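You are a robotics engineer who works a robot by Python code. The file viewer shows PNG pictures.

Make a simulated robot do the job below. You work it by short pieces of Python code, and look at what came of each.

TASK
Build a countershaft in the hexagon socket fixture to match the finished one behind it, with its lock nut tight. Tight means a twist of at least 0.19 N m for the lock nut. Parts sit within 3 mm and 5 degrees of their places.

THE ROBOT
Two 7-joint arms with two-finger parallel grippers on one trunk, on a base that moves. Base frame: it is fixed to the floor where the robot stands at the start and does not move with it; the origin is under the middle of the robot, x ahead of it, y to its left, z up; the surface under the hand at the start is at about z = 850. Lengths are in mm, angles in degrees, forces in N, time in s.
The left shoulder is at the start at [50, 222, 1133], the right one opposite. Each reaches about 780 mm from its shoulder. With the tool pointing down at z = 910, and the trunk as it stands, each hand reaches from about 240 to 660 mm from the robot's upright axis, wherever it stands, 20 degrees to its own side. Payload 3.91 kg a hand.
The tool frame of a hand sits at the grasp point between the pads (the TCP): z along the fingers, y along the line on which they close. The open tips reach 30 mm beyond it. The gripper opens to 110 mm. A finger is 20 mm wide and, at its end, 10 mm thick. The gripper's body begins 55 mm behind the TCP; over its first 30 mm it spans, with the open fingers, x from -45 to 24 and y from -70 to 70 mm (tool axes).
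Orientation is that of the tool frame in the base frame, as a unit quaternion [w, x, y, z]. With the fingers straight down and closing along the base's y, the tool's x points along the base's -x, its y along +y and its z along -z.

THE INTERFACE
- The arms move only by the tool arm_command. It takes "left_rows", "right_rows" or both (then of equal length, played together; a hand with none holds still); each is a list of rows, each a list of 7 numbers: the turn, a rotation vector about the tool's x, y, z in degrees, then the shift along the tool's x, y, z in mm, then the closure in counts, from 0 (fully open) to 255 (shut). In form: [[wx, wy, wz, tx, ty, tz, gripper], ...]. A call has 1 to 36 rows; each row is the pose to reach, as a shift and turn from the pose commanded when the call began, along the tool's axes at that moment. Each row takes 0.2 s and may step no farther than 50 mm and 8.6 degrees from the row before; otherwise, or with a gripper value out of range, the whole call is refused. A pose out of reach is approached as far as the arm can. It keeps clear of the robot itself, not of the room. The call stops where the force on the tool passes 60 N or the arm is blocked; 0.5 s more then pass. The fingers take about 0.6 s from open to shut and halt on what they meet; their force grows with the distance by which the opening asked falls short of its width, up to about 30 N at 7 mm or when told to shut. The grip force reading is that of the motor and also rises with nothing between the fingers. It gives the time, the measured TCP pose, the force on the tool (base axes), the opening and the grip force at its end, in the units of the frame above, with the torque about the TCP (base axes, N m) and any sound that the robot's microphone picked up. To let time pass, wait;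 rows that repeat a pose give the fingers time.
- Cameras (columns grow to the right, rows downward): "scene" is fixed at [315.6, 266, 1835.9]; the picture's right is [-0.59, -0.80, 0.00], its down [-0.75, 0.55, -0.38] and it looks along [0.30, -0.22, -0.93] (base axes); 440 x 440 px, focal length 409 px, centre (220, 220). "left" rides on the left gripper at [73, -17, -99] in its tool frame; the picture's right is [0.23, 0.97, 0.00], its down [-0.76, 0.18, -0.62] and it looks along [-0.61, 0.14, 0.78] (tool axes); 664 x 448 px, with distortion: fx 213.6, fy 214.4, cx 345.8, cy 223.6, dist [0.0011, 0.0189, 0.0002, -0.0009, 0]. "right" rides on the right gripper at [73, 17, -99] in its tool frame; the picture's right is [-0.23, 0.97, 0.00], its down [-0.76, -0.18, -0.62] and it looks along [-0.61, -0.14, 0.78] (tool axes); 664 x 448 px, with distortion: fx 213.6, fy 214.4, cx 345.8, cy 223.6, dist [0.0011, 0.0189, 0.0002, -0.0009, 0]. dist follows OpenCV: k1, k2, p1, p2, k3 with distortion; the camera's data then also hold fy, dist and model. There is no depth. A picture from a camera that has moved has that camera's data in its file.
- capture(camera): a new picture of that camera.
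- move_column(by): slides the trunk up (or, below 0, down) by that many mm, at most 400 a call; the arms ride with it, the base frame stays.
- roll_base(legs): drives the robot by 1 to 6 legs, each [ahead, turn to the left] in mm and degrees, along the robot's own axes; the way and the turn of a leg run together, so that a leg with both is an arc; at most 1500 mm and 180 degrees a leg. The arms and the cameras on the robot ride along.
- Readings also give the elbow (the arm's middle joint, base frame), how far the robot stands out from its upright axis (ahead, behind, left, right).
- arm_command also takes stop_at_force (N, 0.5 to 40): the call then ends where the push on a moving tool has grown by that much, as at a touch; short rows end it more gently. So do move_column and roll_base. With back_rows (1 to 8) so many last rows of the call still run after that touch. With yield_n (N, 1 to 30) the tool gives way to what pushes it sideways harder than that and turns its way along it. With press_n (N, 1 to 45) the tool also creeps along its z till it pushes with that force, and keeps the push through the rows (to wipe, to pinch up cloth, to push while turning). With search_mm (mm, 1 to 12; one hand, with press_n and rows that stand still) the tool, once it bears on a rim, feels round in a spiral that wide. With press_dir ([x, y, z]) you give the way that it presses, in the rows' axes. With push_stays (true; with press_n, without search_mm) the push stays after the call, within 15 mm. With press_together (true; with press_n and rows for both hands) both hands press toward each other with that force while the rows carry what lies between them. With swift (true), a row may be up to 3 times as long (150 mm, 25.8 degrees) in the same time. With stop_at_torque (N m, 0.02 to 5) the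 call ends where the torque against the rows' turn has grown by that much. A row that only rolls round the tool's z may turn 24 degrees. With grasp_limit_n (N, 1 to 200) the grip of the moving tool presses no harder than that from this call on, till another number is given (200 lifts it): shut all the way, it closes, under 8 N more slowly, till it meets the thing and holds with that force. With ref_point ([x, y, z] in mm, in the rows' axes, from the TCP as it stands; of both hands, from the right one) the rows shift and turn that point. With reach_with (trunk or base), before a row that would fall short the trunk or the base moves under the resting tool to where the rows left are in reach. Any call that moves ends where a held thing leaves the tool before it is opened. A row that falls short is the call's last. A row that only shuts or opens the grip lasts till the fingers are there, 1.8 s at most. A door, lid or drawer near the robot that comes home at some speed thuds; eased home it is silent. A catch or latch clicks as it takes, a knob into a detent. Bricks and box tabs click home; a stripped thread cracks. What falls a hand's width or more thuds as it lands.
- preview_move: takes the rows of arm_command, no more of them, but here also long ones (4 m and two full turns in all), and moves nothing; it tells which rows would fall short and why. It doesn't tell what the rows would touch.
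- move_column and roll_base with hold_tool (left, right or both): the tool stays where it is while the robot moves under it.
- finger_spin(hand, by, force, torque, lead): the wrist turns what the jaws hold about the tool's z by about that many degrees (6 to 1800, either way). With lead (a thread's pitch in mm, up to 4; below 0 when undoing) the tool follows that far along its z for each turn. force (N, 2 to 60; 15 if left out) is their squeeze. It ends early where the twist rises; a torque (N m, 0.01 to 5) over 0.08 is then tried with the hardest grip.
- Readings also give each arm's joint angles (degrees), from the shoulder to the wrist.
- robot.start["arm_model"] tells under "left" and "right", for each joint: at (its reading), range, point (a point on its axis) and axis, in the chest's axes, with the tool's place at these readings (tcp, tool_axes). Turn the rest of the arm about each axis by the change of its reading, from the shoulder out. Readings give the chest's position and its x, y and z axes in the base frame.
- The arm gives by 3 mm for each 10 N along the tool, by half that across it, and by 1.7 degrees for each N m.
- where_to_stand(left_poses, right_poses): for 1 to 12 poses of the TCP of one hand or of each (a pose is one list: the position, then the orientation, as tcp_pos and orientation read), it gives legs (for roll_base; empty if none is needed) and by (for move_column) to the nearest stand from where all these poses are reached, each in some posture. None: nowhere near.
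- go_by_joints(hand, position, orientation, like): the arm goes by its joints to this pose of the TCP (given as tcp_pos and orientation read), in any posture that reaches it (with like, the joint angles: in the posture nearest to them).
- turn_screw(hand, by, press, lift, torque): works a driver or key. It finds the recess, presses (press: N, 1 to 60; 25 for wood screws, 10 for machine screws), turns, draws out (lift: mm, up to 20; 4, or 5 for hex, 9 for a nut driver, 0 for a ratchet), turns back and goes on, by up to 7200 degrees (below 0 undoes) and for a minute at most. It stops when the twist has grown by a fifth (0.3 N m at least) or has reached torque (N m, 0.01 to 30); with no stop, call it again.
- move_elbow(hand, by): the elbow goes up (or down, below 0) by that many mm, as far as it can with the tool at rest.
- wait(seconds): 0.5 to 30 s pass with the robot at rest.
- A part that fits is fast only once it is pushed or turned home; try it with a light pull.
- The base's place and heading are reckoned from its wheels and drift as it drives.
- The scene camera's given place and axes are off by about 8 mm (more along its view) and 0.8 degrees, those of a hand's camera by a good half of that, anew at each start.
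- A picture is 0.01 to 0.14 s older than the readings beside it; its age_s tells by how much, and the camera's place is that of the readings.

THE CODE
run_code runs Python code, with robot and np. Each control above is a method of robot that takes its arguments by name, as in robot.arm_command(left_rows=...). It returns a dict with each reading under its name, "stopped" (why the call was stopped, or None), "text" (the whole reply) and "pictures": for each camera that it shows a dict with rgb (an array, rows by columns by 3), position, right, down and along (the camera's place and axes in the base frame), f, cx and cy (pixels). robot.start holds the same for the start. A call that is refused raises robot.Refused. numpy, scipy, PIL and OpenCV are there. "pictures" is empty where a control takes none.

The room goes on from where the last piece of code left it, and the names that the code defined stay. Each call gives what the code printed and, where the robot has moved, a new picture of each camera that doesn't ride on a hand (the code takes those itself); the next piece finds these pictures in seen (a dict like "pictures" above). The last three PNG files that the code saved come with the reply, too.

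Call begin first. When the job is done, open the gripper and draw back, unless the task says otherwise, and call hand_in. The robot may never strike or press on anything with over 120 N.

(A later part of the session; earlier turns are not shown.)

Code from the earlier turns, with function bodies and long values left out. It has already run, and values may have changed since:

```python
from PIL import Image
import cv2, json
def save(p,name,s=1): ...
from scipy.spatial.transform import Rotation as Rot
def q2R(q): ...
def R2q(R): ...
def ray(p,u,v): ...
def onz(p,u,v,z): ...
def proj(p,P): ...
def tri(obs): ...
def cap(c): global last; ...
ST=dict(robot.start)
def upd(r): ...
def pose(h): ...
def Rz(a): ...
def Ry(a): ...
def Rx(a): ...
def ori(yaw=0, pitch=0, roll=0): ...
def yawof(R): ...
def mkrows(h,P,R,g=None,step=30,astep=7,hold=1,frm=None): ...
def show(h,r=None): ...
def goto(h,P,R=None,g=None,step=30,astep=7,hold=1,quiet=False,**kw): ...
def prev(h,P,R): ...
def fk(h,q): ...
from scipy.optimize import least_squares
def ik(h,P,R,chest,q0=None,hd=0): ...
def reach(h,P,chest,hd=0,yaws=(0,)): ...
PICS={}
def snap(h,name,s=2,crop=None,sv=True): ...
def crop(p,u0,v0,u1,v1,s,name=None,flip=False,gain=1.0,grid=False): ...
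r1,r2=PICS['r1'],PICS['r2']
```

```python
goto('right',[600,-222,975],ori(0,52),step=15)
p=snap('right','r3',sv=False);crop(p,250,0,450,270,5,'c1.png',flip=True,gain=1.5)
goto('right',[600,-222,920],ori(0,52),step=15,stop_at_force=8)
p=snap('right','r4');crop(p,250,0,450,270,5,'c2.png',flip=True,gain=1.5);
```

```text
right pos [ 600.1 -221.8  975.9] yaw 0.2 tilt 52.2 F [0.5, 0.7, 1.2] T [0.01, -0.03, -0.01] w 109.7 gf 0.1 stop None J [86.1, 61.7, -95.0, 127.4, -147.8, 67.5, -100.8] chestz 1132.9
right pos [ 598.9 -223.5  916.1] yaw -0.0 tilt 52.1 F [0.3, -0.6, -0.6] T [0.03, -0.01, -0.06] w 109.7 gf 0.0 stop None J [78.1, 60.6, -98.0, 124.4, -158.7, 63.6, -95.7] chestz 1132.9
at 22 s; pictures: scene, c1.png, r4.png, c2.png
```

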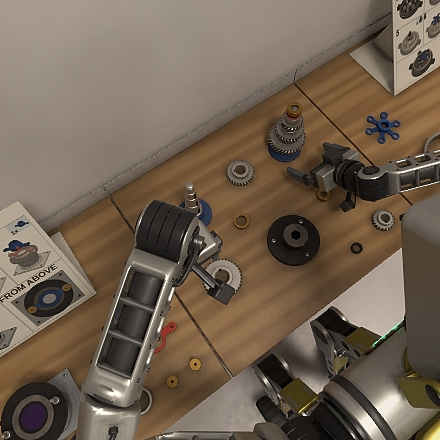

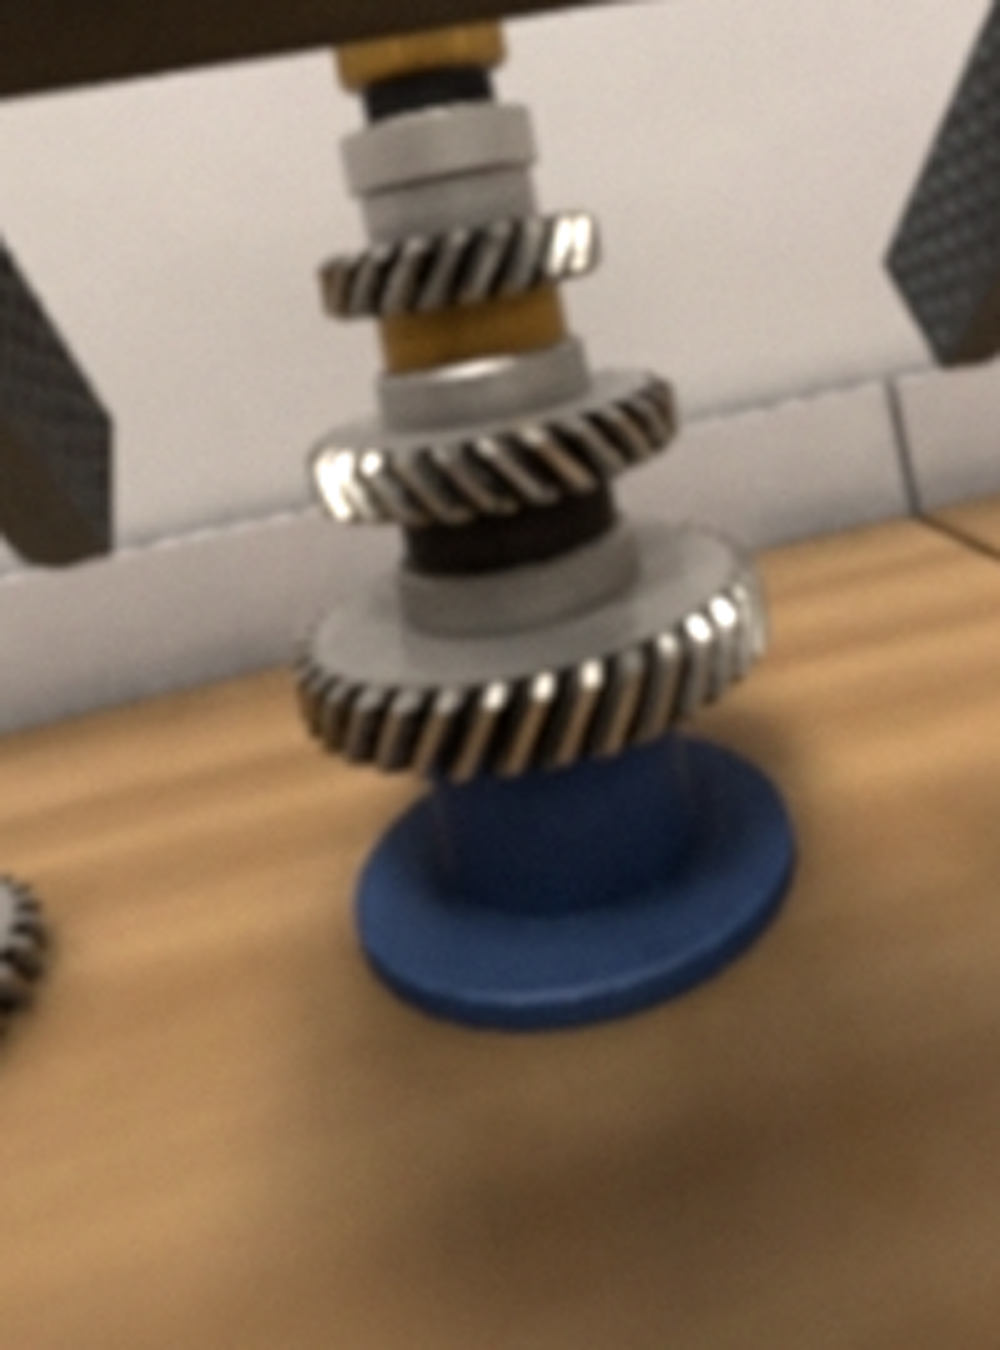

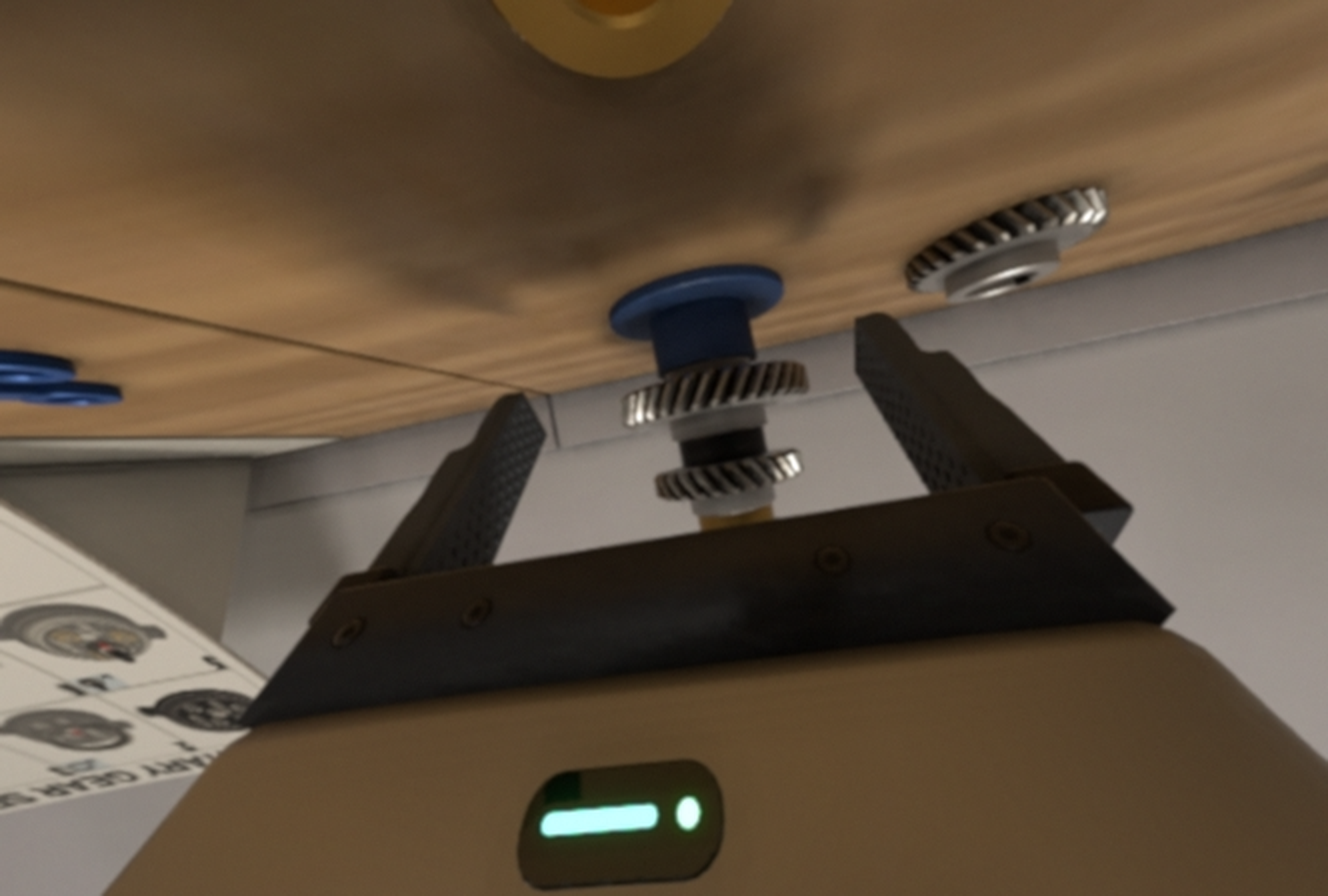

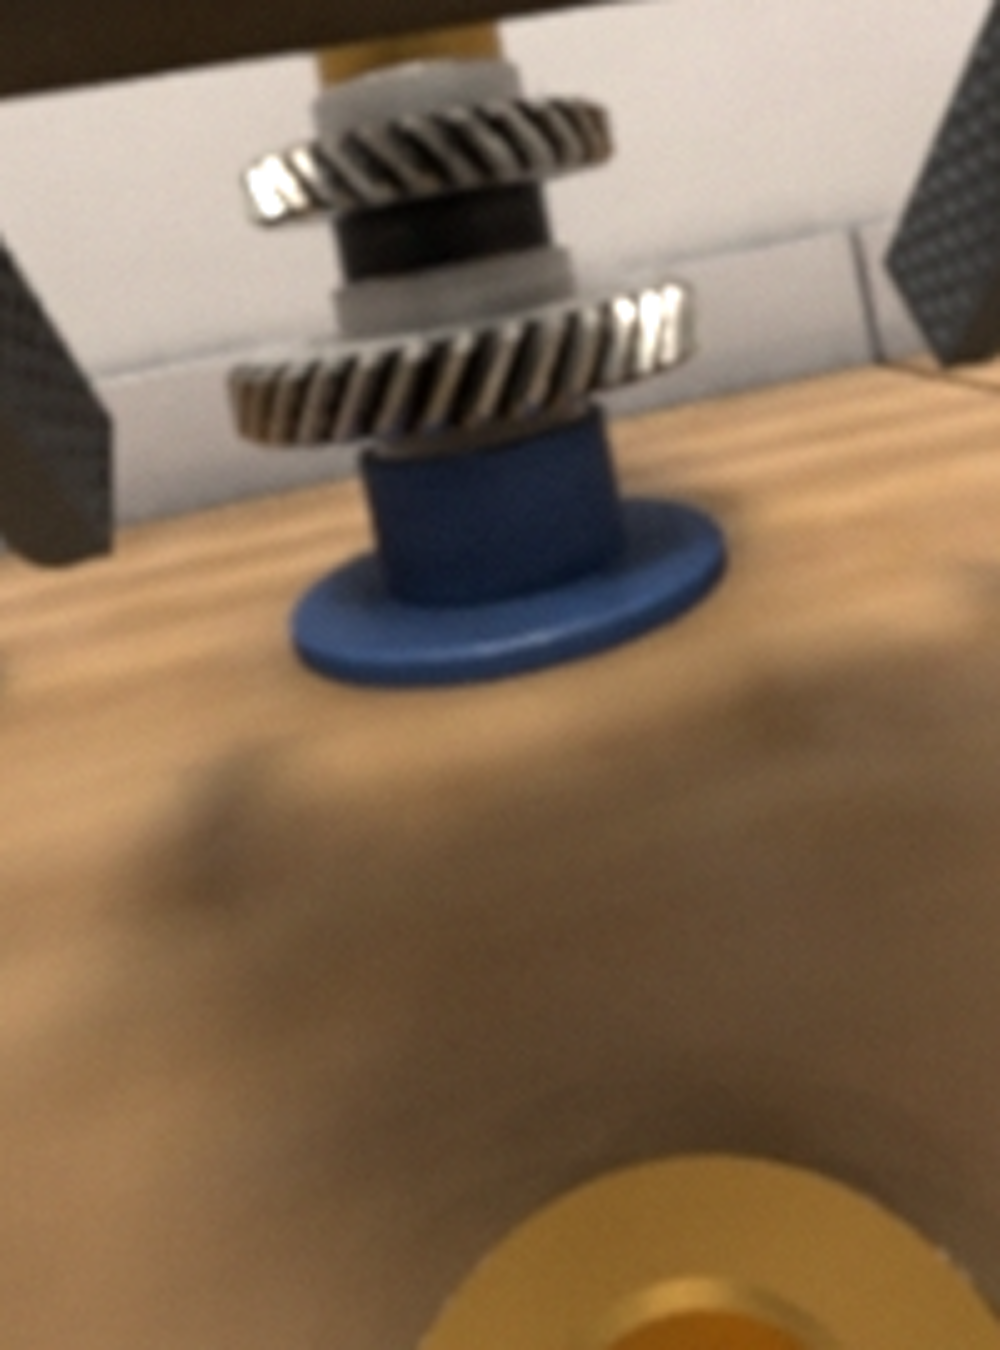

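```python
goto('right',[570,-222,1000],ori(0,45))
goto('right',[500,-200,1020],ori(0,0))
snap('right','r5')
goto('right',[490,-75,990],ori(0,0))
snap('right','r6');
```

```text
right pos [ 570.  -223.  1000.3] yaw -0.2 tilt 45.0 F [-0.3, -0.1, 0.0] T [0.02, 0.01, -0.03] w 109.7 gf 0.1 stop None J [90.6, 63.7, -90.3, 131.3, -132.5, 74.3, -106.1] chestz 1132.9
right pos [ 500.6 -197.7 1021.8] yaw 0.1 tilt 0.1 F [0.4, 0.0, -0.3] T [-0.01, -0.01, -0.01] w 109.7 gf 0.1 stop None J [98.7, 51.5, -85.6, 114.1, -80.5, 98.1, -116.8] chestz 1136.4
right pos [490.1 -75.1 989.4] yaw 0.1 tilt 0.3 F [0.0, -0.1, -0.1] T [0.01, 0.01, 0.0] w 109.7 gf 0.1 stop None J [96.1, 29.7, -88.6, 110.4, -83.6, 92.6, -99.3] chestz 1136.0
at 27 s; pictures: scene, r5.png, r6.png
```

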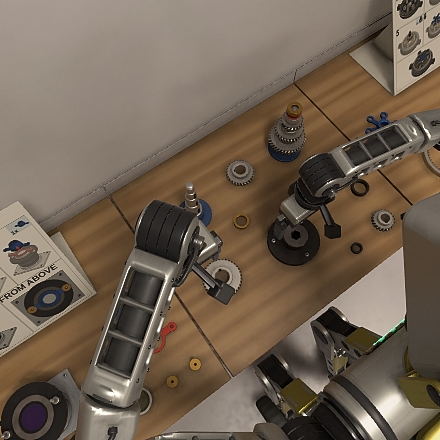

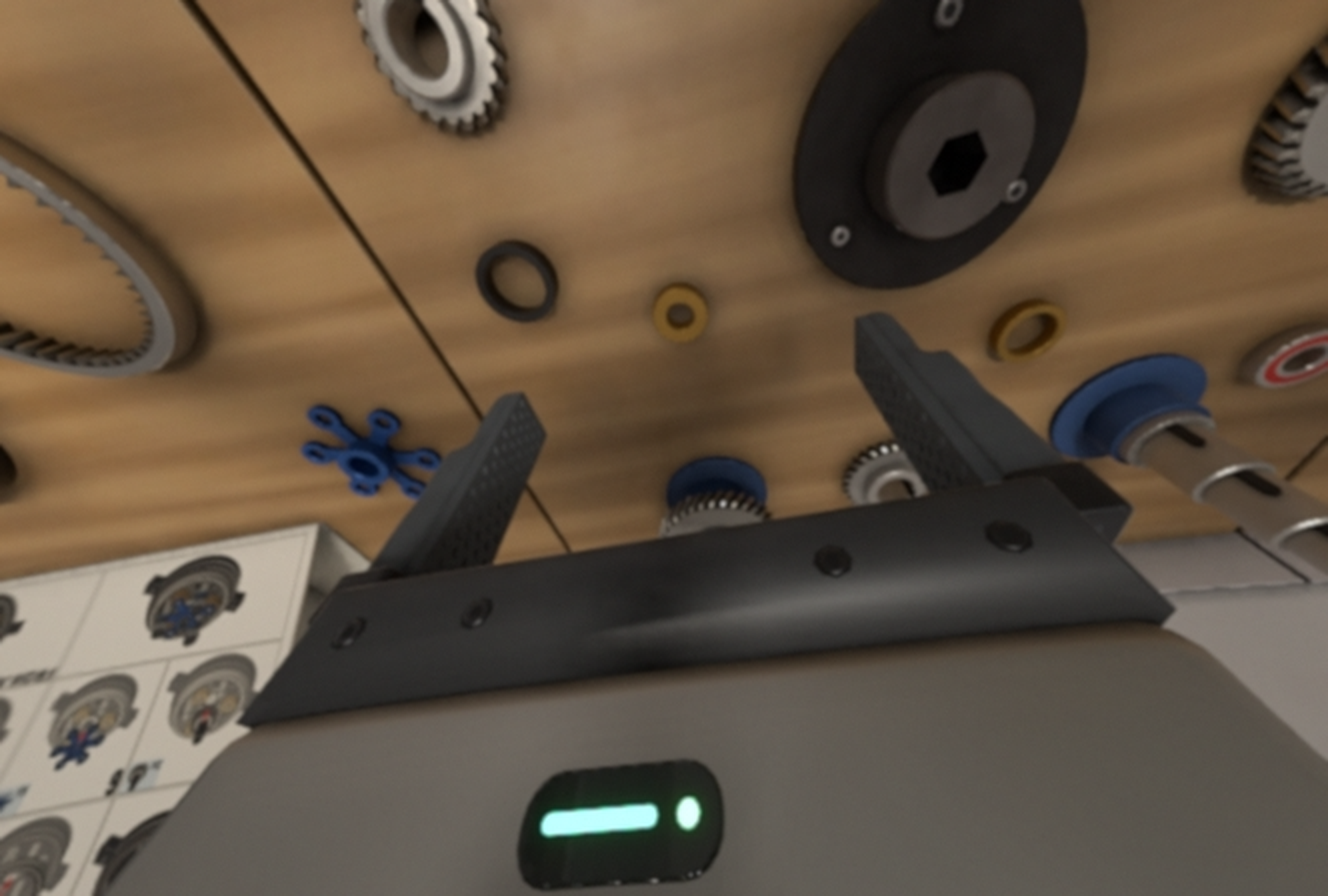

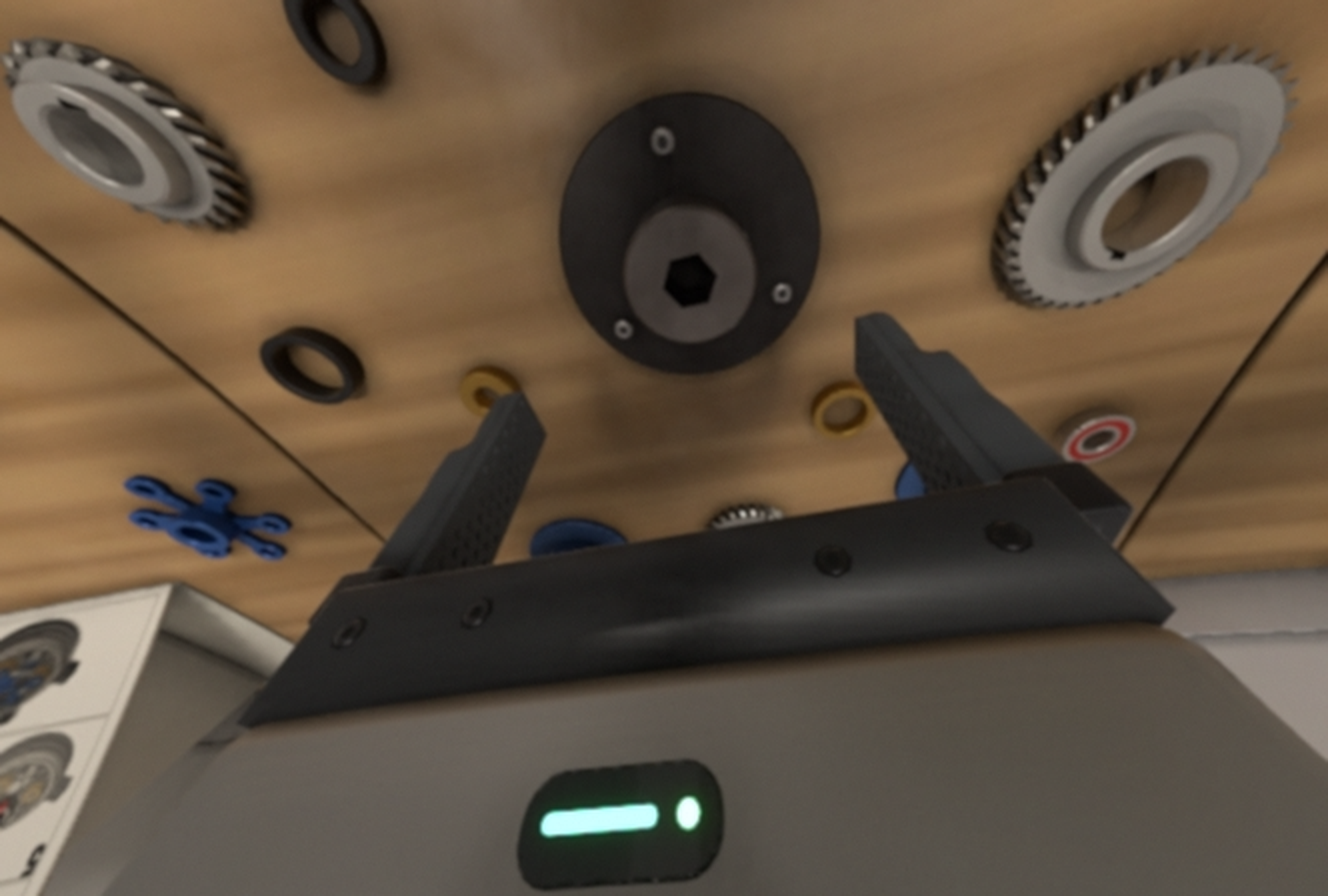

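```python
views=[([480,-72,945],0,0,0),([470,-72,1000],50,0,0),([500,-50,960],55,15,0),([520,-100,1050],0,15,0),([490,-90,990],-50,0,0),([480,-100,950],-90,10,0),([480,-72,1020],-100,0,0),([470,-72,980],-150,0,0),([460,-72,950],-180,0,0),([500,-120,1040],-170,-10,0)]
for i,(P,y,pt,ro) in enumerate(views):
    t=prev('right',P,ori(y,pt,ro))
    if 'every row' not in t: print(i,t);continue
    goto('right',P,ori(y,pt,ro))
    snap('right','rc%d'%i,sv=False)
def sheet(names,fn,cols=2):
    ims=[PICS[n]['rgb'][:300] for n in names if n in PICS]
    while len(ims)%cols: ims.append(np.zeros_like(ims[0]))
    Image.fromarray(np.vstack([np.hstack(ims[i:i+cols]) for i in range(0,len(ims),cols)])).save(fn)
sheet(['rc%d'%i for i in range(10)],'sheet.png')
```

```text
right pos [479.1 -70.4 945.6] yaw -0.3 tilt 0.3 F [0.1, -0.2, 0.5] T [0.0, -0.02, -0.03] w 109.7 gf 0.2 stop None J [93.7, 29.8, -93.6, 113.0, -87.5, 87.1, -96.6] chestz 1132.2
right pos [471.8 -74.1 999.8] yaw 50.3 tilt 0.3 F [0.5, -0.4, 0.3] T [0.0, -0.02, -0.01] w 109.7 gf 0.0 stop None J [97.1, 30.8, -86.5, 114.4, -81.5, 93.7, -146.3] chestz 1132.1
right pos [499.5 -51.9 959.7] yaw 55.0 tilt 14.9 F [0.0, -0.2, 0.1] T [-0.01, -0.02, -0.01] w 109.7 gf 0.1 stop None J [89.7, 34.0, -87.6, 116.8, -96.2, 79.0, -151.9] chestz 1132.2
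right pos [ 518.3  -96.9 1049.2] yaw -0.2 tilt 14.9 F [0.3, -0.3, 0.5] T [0.0, 0.0, -0.03] w 109.7 gf 0.0 stop None J [101.9, 34.7, -83.7, 114.5, -90.4, 95.0, -100.2] chestz 1133.1
right pos [491.6 -92.3 990.8] yaw -49.9 tilt 0.2 F [-0.7, 0.7, -0.3] T [0.02, -0.01, 0.04] w 109.7 gf 0.1 stop None J [95.9, 33.3, -87.5, 111.7, -83.3, 93.5, -51.5] chestz 1133.0
right pos [ 480.1 -100.5  950.4] yaw -90.2 tilt 10.1 F [-0.5, 1.2, -0.2] T [-0.02, -0.01, 0.02] w 109.7 gf 0.0 stop None J [94.7, 28.8, -94.1, 112.7, -88.0, 96.8, -6.4] chestz 1133.0
right pos [ 478.   -70.3 1020.8] yaw -100.0 tilt 0.0 F [-0.5, -0.4, 0.4] T [0.02, -0.02, -0.01] w 109.7 gf 0.0 stop None J [99.6, 29.5, -86.0, 111.7, -79.0, 94.9, 2.8] chestz 1135.5
right pos [470.7 -72.5 978.5] yaw -150.2 tilt 0.3 F [0.9, -0.2, 0.5] T [0.02, 0.02, -0.03] w 109.7 gf 0.1 stop None J [96.9, 30.5, -91.1, 114.8, -83.5, 89.7, 54.3] chestz 1135.5
right pos [461.1 -72.7 950.2] yaw -179.9 tilt 0.0 F [-0.7, -0.1, -0.7] T [0.0, 0.02, 0.01] w 109.7 gf 0.0 stop None J [95.2, 30.6, -94.9, 117.3, -87.0, 85.9, 86.2] chestz 1137.5
right pos [ 499.6 -120.9 1041.9] yaw -170.3 tilt 9.9 F [0.6, -0.3, 0.7] T [-0.01, -0.04, -0.02] w 109.7 gf 0.0 stop None J [104.2, 40.5, -87.4, 117.5, -84.2, 91.7, 67.5] chestz 1137.5
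at 48 s; pictures: scene, sheet.png
```

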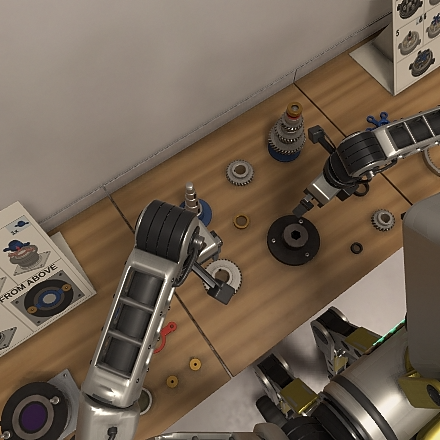

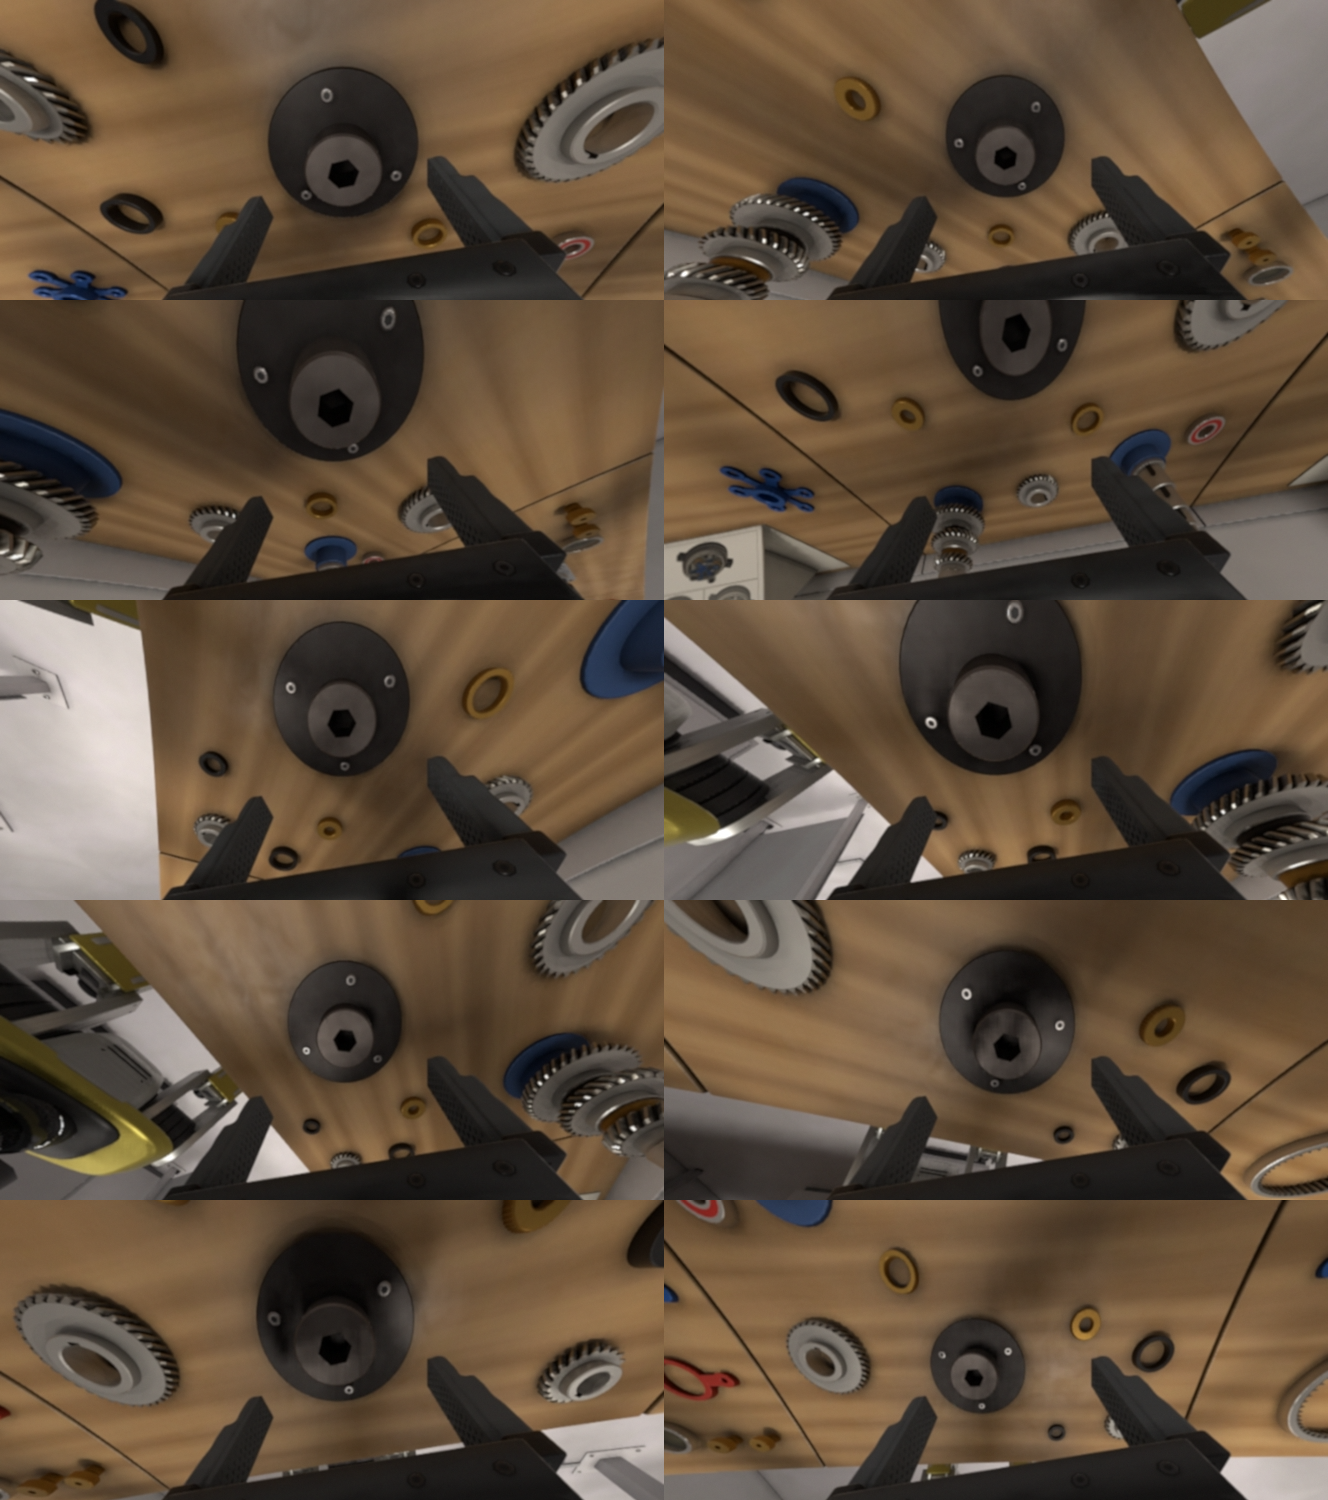

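```python
goto('right',[480,-250,1080],ori(-80))
goto('right',[450,-360,1100],ori(-20))
goto('left',[490,100,1100],ori(0))
views=[([500,60,1020],0,0,0),([490,-60,1000],0,0,0),([480,-72,945],0,0,0),([490,-90,960],-45,12,0),([480,-60,1020],-45,0,0),([490,-40,990],45,0,0),([470,-60,950],80,10,0),([480,-60,1030],110,0,0),([470,-60,980],150,0,0),([460,-60,950],180,0,0),([500,0,1040],170,-10,0)]
for i,(P,y,pt,ro) in enumerate(views):
    t=prev('left',P,ori(y,pt,ro))
    if 'every row' not in t: print(i,t);continue
    goto('left',P,ori(y,pt,ro))
    snap('left','lc%d'%i,sv=False)
sheet(['lc%d'%i for i in range(11)],'sheet.png')
```

```text
right pos [ 479.5 -250.2 1078.4] yaw -79.9 tilt 0.3 F [1.1, -0.5, -0.1] T [0.03, -0.02, -0.02] w 109.7 gf 0.0 stop None J [102.8, 60.3, -79.4, 115.2, -74.4, 106.5, -42.5] chestz 1141.8
right pos [ 449.9 -361.3 1099.3] yaw -19.9 tilt 0.2 F [0.2, -1.2, 0.6] T [-0.01, 0.0, -0.03] w 109.7 gf 0.0 stop None J [100.2, 77.6, -71.1, 113.5, -75.4, 115.2, -120.7] chestz 1141.8
left pos [ 488.7  100.5 1098.6] yaw -0.0 tilt 0.2 F [0.7, 0.6, 0.2] T [0.0, -0.01, -0.01] w 109.9 gf 0.0 stop None J [121.5, 33.2, -98.2, 106.4, -62.4, 91.8, -108.2] chestz 1138.8
left pos [ 500.9   61.1 1024. ] yaw 0.1 tilt 0.1 F [0.6, -0.1, -0.4] T [0.0, -0.02, -0.02] w 109.9 gf 0.1 stop None J [113.6, 25.9, -103.5, 106.0, -70.3, 82.0, -103.8] chestz 1139.8
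left pos [489.1 -62.  996. ] yaw -0.0 tilt 0.0 F [-0.2, -0.4, 0.2] T [-0.04, 0.0, 0.0] w 109.9 gf 0.1 stop None J [109.7, 3.2, -102.4, 91.3, -70.1, 79.1, -96.0] chestz 1138.3
left pos [480.3 -71.5 945.6] yaw 0.1 tilt 0.0 F [0.6, 0.0, -0.8] T [-0.01, 0.02, 0.0] w 109.9 gf 0.1 stop None J [105.0, 0.8, -106.1, 92.2, -75.1, 74.1, -92.8] chestz 1138.3
left pos [489.5 -89.3 960.3] yaw -45.5 tilt 12.0 F [0.5, 0.5, 0.7] T [-0.01, -0.01, -0.01] w 109.9 gf 0.1 stop None J [105.4, 3.4, -103.5, 97.9, -85.4, 67.7, -131.6] chestz 1135.9
left pos [ 478.8  -62.2 1019.6] yaw -45.0 tilt 0.4 F [0.4, 0.3, -0.3] T [-0.01, 0.01, 0.01] w 109.9 gf 0.0 stop None J [109.9, 4.3, -97.5, 92.2, -70.0, 83.7, -139.4] chestz 1135.9
left pos [491.5 -37.6 990.9] yaw 45.3 tilt 0.0 F [-0.1, -1.0, -0.8] T [-0.03, 0.04, 0.02] w 109.9 gf 0.0 stop None J [115.8, 5.9, -109.9, 95.2, -64.7, 72.3, -53.8] chestz 1135.8
left pos [470.2 -61.2 948.4] yaw 80.3 tilt 10.3 F [-0.6, 0.0, -0.1] T [-0.02, 0.01, 0.01] w 109.9 gf 0.0 stop None J [118.3, -8.4, -118.0, 91.2, -61.7, 70.8, -14.2] chestz 1136.9
left pos [ 479.2  -58.9 1029.1] yaw 110.1 tilt 0.1 F [0.3, 0.4, -0.5] T [-0.01, -0.03, 0.04] w 109.9 gf 0.0 stop None J [126.4, 0.5, -113.9, 92.5, -51.8, 69.5, 7.1] chestz 1138.6
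left pos [471.8 -60.8 981.3] yaw 150.5 tilt 0.2 F [0.3, 0.2, -0.3] T [0.0, 0.03, 0.01] w 109.9 gf 0.1 stop None J [129.1, -5.2, -123.6, 95.7, -46.7, 57.5, 46.0] chestz 1137.4
left pos [458.6 -60.5 951.2] yaw -179.9 tilt 0.3 F [-0.5, 0.2, -0.2] T [0.01, -0.04, 0.0] w 109.9 gf 0.0 stop None J [129.4, -8.6, -127.7, 98.4, -45.6, 50.9, 76.6] chestz 1137.0
left pos [ 501.4    1.3 1040.4] yaw 170.0 tilt 10.1 F [-0.6, -0.4, -0.4] T [-0.01, 0.03, -0.02] w 109.9 gf 0.1 stop None J [140.1, 6.8, -126.5, 105.1, -51.5, 55.3, 63.1] chestz 1137.0
at 78 s; pictures: scene, sheet.png
```

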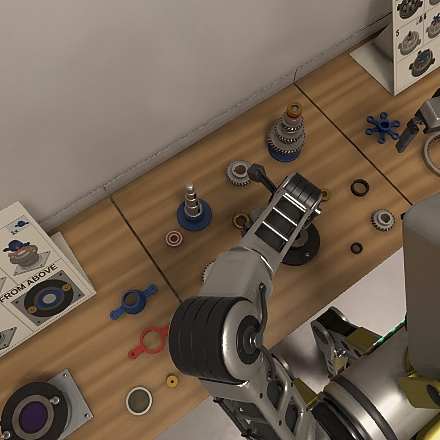

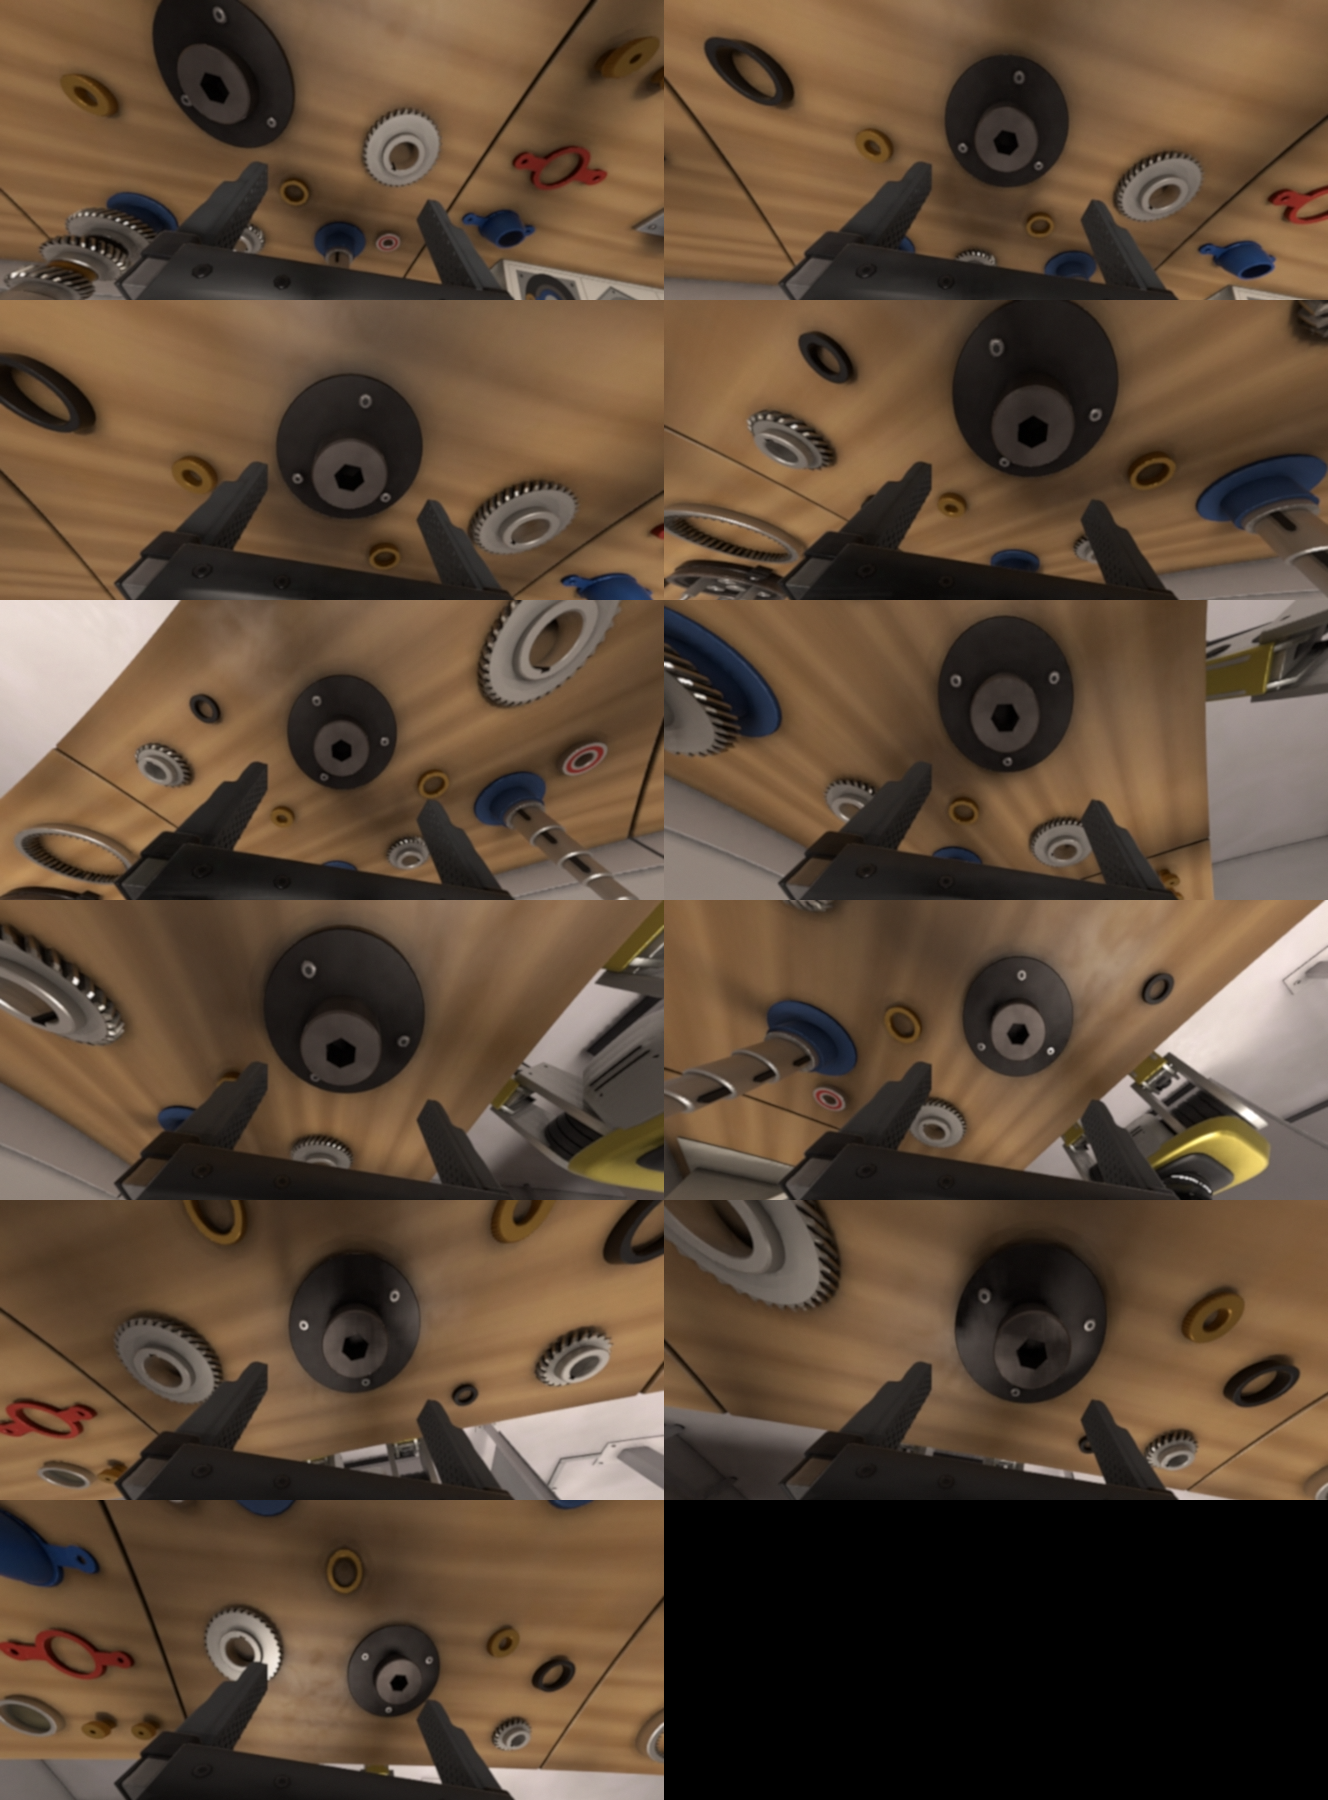

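```python
from scipy import ndimage as ndi
r5,r6=PICS['r5'],PICS['r6']
FP={}
for n,a_,b_ in [('s0',(949,12),(662,141)),('s1',(840,236),(623,329)),('s2',(1016,190),(782,293)),('hex',(957,163),(690,280))]:
    FP[n],e=tri([(r5,a_[0]/2,a_[1]/2),(r6,b_[0]/2,b_[1]/2)]);print(n,FP[n],e)
def gray(p): return p['rgb'].astype(float).mean(2)
def det(p,n,X,rad=9):
    u,v=proj(p,X)[0]
    if np.dot(X-p['position'],p['along'])<0 or not(10<u<654 and 8<v<235): return None
    g=gray(p);S=6
    if n=='hex': rad=28
    u0,v0=int(round(u))-rad,max(0,int(round(v))-rad)
    if u0<0: return None
    w=g[v0:v0+2*rad+1,u0:u0+2*rad+1]
    w=cv2.resize(w,None,fx=S,fy=S,interpolation=cv2.INTER_CUBIC)
    cu,cv_=(u-u0+.5)*S-.5,(v-v0+.5)*S-.5
    if n=='hex':
        ws=ndi.gaussian_filter(w,S*0.7)
        yy,xx=np.mgrid[:w.shape[0],:w.shape[1]]
        sc=np.linalg.norm(proj(p,X+[10,0,0])-proj(p,X))+np.linalg.norm(proj(p,X+[0,10,0])-proj(p,X));sc=sc/20*S
        rr=np.hypot(xx-cu,yy-cv_)/sc
        lo=np.percentile(ws[rr<8],30);hi=np.median(ws[(rr>17)&(rr<22)])
        m=ws<(lo+hi)/2;lab,_=ndi.label(m);l=lab[int(cv_),int(cu)]
        if l==0:return None
        m=ndi.binary_fill_holes(lab==l)
        if rr[m].max()>22: return None
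    else:
        ws=ndi.gaussian_filter(w,S*0.4)
        bg=np.median(ws);hi=np.percentile(ws,97)
        if hi-bg<15:return None
        m=ws>bg+(hi-bg)*0.35;lab,k=ndi.label(m)
        l=np.argmax(np.bincount(lab.ravel())[1:])+1
        m=(lab==l)
        pts=np.argwhere(m)[:,::-1].astype(np.int32);hull=cv2.convexHull(pts);m=np.zeros(w.shape,np.uint8);cv2.fillConvexPoly(m,hull,1);m=m>0
        if m[0].any() or m[-1].any() or m[:,0].any() or m[:,-1].any(): return None
        # dark centre
        me=ndi.binary_erosion(m,iterations=int(S*1.8))
        if me.sum()<5: return None
        lg=ndi.gaussian_laplace(w,S*1.2);lg[~me]=-1e9
        y,x=np.unravel_index(np.argmax(lg),lg.shape)
        cy,cx=ndi.center_of_mass(m)
        if np.hypot(x-cx,y-cy)>S*1.6:return None
        return np.array([u0+(x+.5)/S-.5,v0+(y+.5)/S-.5])
    cy,cx=ndi.center_of_mass(m)
    return np.array([u0+(cx+.5)/S-.5,v0+(cy+.5)/S-.5])
names=[n for n in PICS if n[:2] in('rc','lc') or n in('r5','r6')]
OBS=[]
for nm in names:
    p=PICS[nm];s=nm+': '
    for n,X in FP.items():
        d=det(p,n,X,11)
        if d is not None: OBS.append((nm,n,d)); s+=f'{n}{d-proj(p,X)[0]} '
    print(s)
```

```text
s0 [425.63 -73.13 865.25] [array([-0. ,  0.3]), array([-0.1, -0.2])]
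s1 [ 500.78 -116.53  865.68] [array([0.2, 0.6]), array([-0.3, -0.6])]
s2 [500.28 -29.58 865.84] [array([0.2, 1. ]), array([-0.3, -0.9])]
hex [475.46 -72.67 891.59] [array([0.1, 1. ]), array([-0.3, -0.9])]
r5: s1[-0.24 -0.87] hex[-0.29 -1.15] 
r6: s0[-0.35 -0.69] s1[0.   0.66] s2[0.06 0.84] hex[-0.25  0.85] 
rc0: s0[-0.42 -0.01] s2[-0.45  1.28] hex[-0.26  1.83] 
rc1: s0[-4.77  0.33] s1[-4.23  0.69] hex[-4.92  0.38] 
rc2: s2[-5.41  2.03] hex[-7.36  2.91] 
rc3: s1[-2.05  0.  ] s2[-2.68  0.07] hex[-3.01  0.39] 
rc4: s0[ 0.3  -2.67] s2[ 1.26 -3.35] hex[ 1.19 -2.04] 
rc5: hex[ 3.84 -8.03] 
rc6: s0[-0.72 -5.1 ] hex[ 0.95 -5.97] 
rc7: hex[-4.1  -8.47] 
rc8: s0[-4.85 -4.77] hex[-6.4  -8.01] 
rc9: s1[-3.7  -5.29] hex[-3.71 -4.83] 
lc0: s2[5.35 5.11] hex[7.88 6.94] 
lc1: s1[4.54 3.25] hex[3.43 4.24] 
lc2: hex[5.06 6.51] 
lc3: hex[8.32 5.73] 
lc4: s2[5.17 2.22] hex[5.88 1.88] 
lc5: hex[0.48 5.92] 
lc6: hex[-2.99  4.58] 
lc7: s0[-2.44  2.33] s1[-1.88  4.34] s2[-1.48  1.43] hex[-2.04  2.07] 
lc8: s1[-2.58 -0.68] s2[-1.76 -2.12] hex[-1.69 -1.85] 
lc9: s1[ 0.8  -2.89] hex[ 2.   -4.36] 
lc10: s1[-0.19 -1.35] s2[ 0.07 -2.27] hex[ 0.05 -1.6 ]
at 78 s; pictures: none, as the robot has not moved
```

```python
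CAL={'left':np.zeros(6),'right':np.zeros(6)}   # dt (tool axes), drot(deg, tool axes)
def corr(p,c=None,d=None):
    if c is None:c=CAL[p['hand']]
    q=dict(p);R=p['R']
    dR=R@Rot.from_rotvec(c[3:],degrees=True).as_matrix()@R.T
    pos=np.array(p['position'])+R@c[:3]
    if d is not None:
        d2=Rot.from_rotvec(d[3:],degrees=True).as_matrix()
        pos=p['tcp']+d2@(pos-p['tcp'])+d[:3];dR=d2@dR
    q['position']=pos
    for k in('right','down','along'): q[k]=dR@np.array(p[k])
    return q
def BA(OBS,sp=0.5,sr=0.12,offs=True):
    fn=list(FP);nms=sorted({o[0] for o in OBS})
    x0=np.r_[CAL['left'],CAL['right'],np.concatenate([FP[n] for n in fn]),np.zeros(6*len(nms))]
    k=12+3*len(fn)
    by={nm:[(fn.index(o[1]),o[2]) for o in OBS if o[0]==nm] for nm in nms}
    def f(x):
        r=[];X=x[12:k].reshape(-1,3)
        for i,nm in enumerate(nms):
            p=PICS[nm];c=x[:6] if p['hand']=='left' else x[6:12]
            q=corr(p,c,x[k+6*i:k+6*i+6])
            r.append(((proj(q,X[[j for j,_ in by[nm]]])-np.array([d for _,d in by[nm]]))/0.3).ravel())
        r.append((x[k:].reshape(-1,6)/[sp,sp,sp,sr,sr,sr]).ravel())
        r.append(x[:12]/np.array([4,4,4,.6,.6,.6]*2))
        return np.concatenate(r)
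    s=least_squares(f,x0,loss='soft_l1')
    x=s.x;CAL['left']=x[:6];CAL['right']=x[6:12]
    for j,n in enumerate(fn):FP[n]=x[12+3*j:15+3*j]
    cov=np.linalg.inv(s.jac.T@s.jac);sd=np.sqrt(np.diag(cov))
    print('CAL',CAL,'sd',sd[:12]);print(FP,sd[12:k]);print('pix rms',np.sqrt(np.mean(s.fun[:2*len(OBS)]**2))*.3,len(OBS))
    return {nm:x[k+6*i:k+6*i+6] for i,nm in enumerate(nms)}
D=BA(OBS)
for it in range(2):
    OBS=[]
    for nm in names:
        p=corr(PICS[nm],None,D.get(nm))
        for n,X in FP.items():
            d=det(p,n,X,9)
            if d is not None and np.linalg.norm(d-proj(p,X)[0])<2: OBS.append((nm,n,d))
    D=BA(OBS)
for nm in D: print(nm,D[nm],sum(o[0]==nm for o in OBS))
```

```text
CAL {'left': array([ 1.2 , -2.81, -3.35,  0.09,  0.03, -0.3 ]), 'right': array([-3.27,  1.19,  0.16, -0.4 , -0.14,  0.45])} sd [1.02 0.81 1.61 0.2  0.26 0.2  0.89 0.83 1.52 0.2  0.22 0.22]
{'s0': array([428.99, -70.75, 865.54]), 's1': array([ 504.3 , -114.38,  866.41]), 's2': array([504.53, -27.67, 866.6 ]), 'hex': array([479.42, -70.99, 892.52])} [0.33 0.32 1.7  0.27 0.28 1.63 0.27 0.26 1.6  0.17 0.19 1.6 ]
pix rms 0.14345918789797402 50
CAL {'left': array([ 1.16, -2.32, -2.44,  0.2 , -0.01, -0.27]), 'right': array([-2.68,  0.96,  0.8 , -0.43, -0.29,  0.3 ])} sd [0.78 0.65 1.53 0.15 0.19 0.19 0.75 0.62 1.5  0.14 0.18 0.19]
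{'s0': array([428.93, -70.79, 865.43]), 's1': array([ 504.12, -114.28,  866.05]), 's2': array([504.38, -27.74, 866.32]), 'hex': array([479.34, -70.96, 892.07])} [0.25 0.27 1.64 0.24 0.26 1.62 0.24 0.24 1.63 0.17 0.19 1.6 ]
pix rms 0.22410852612405216 87
CAL {'left': array([ 1.34, -2.4 , -2.36,  0.18, -0.06, -0.27]), 'right': array([-2.68,  0.93,  0.86, -0.44, -0.29,  0.3 ])} sd [0.78 0.65 1.53 0.15 0.19 0.19 0.75 0.62 1.49 0.14 0.18 0.19]
{'s0': array([428.95, -70.78, 865.36]), 's1': array([ 504.12, -114.27,  866.08]), 's2': array([504.38, -27.75, 866.36]), 'hex': array([479.35, -70.97, 892.05])} [0.25 0.27 1.63 0.24 0.27 1.62 0.24 0.24 1.63 0.17 0.19 1.6 ]
pix rms 0.21809415805970617 86
lc0 [ 0.22 -0.08  0.01 -0.03 -0.06 -0.12] 4
lc1 [ 0.96  0.2   0.22  0.02 -0.05  0.  ] 4
lc10 [ 0.23 -0.32 -0.12 -0.03 -0.03  0.01] 3
lc2 [ 0.11 -0.98 -0.33 -0.03 -0.01  0.01] 4
lc3 [ 0.03 -0.49 -0.85 -0.04  0.02  0.05] 4
lc4 [ 0.64 -0.68  0.21 -0.06 -0.06 -0.02] 4
lc5 [ 0.15 -0.08  0.25 -0.03 -0.01 -0.02] 4
lc6 [-0.37 -0.71 -0.3  -0.04 -0.02  0.23] 3
lc7 [ 0.38 -1.29  0.08 -0.09 -0.04  0.  ] 4
lc8 [ 0.03 -1.16  0.08 -0.09  0.02 -0.02] 4
lc9 [ 0.04  0.01  0.43 -0.02 -0.02 -0.04] 4
r5 [ 0.23 -0.05 -0.09  0.01 -0.01 -0.02] 3
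r6 [ 0.02 -0.12 -0.35 -0.02  0.01  0.01] 4
rc0 [-0.14  0.36 -0.32  0.03  0.01  0.02] 4
rc1 [-0.07  1.14  0.54  0.08  0.01  0.02] 4
rc2 [-0.43  0.67 -0.86  0.03 -0.    0.06] 3
rc3 [ 0.12  0.91  0.05  0.12 -0.01 -0.06] 3
rc4 [-0.19  0.74  0.33  0.06  0.02 -0.08] 4
rc5 [-2.05  0.54 -0.03  0.06  0.01 -0.02] 3
rc6 [-0.95  0.15  0.03  0.02  0.06 -0.01] 4
rc7 [-0.21 -0.35  0.24 -0.03  0.01 -0.  ] 4
rc8 [ 0.08  0.43  0.01  0.04 -0.02  0.09] 4
rc9 [-0.22  0.57  0.14  0.07  0.07  0.03] 4
at 78 s; pictures: none, as the robot has not moved
```

```python
def C(nm): return corr(PICS[nm],None,D.get(nm))
def ortho(p,c,z,half=30,s=8,gain=1,grid=10):
    n=int(2*half*s);i=(np.arange(n)+.5)/s-half
    X=c[0]-i[:,None]+0*i[None,:];Y=c[1]-i[None,:]+0*i[:,None]
    uv=proj(p,np.c_[X.ravel(),Y.ravel(),np.full(n*n,z)]).astype(np.float32).reshape(n,n,2)
    im=cv2.remap(p['rgb'],uv[...,0],uv[...,1],cv2.INTER_CUBIC)
    im=np.clip(im.astype(float)*gain,0,255).astype(np.uint8)
    if grid:
        for a in np.arange(-int(half/grid)*grid,half,grid):
            for b in np.arange(-int(half/grid)*grid,half,grid):
                cv2.circle(im,(int((a+half)*s),int((b+half)*s)),2 if a==b==0 else 1,(0,255,0),-1)
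    return im
def tile(ims,fn,cols=3):
    ims=list(ims)
    while len(ims)%cols: ims.append(np.zeros_like(ims[0]))
    Image.fromarray(np.vstack([np.hstack(ims[i:i+cols]) for i in range(0,len(ims),cols)])).save(fn)
tile([ortho(C(n),FP['hex'],892,30,7,2) for n in ['rc0','rc2','rc5','lc2','lc6','lc3']],'o.png')
goto('left',[500,60,1060],ori(80))
goto('left',[520,85,1050],ori(0,30))
print(prev('left',[590,85,990],ori(0,50)))
snap('left','l1');
```

```text
left pos [ 498.8   57.7 1059.5] yaw 79.7 tilt 0.2 F [-0.1, 0.1, 0.4] T [-0.03, -0.01, 0.03] w 109.9 gf 0.1 stop None J [126.4, 23.3, -111.4, 103.7, -58.6, 78.3, -29.4] chestz 1136.9
left pos [ 519.3   86.1 1049.4] yaw 0.4 tilt 29.8 F [0.1, -0.5, -0.3] T [0.01, 0.02, 0.0] w 109.9 gf 0.0 stop None J [128.8, 30.5, -113.8, 124.4, -94.4, 70.1, -86.7] chestz 1137.0
every row is in reach
at 84 s; pictures: scene, o.png, l1.png
```

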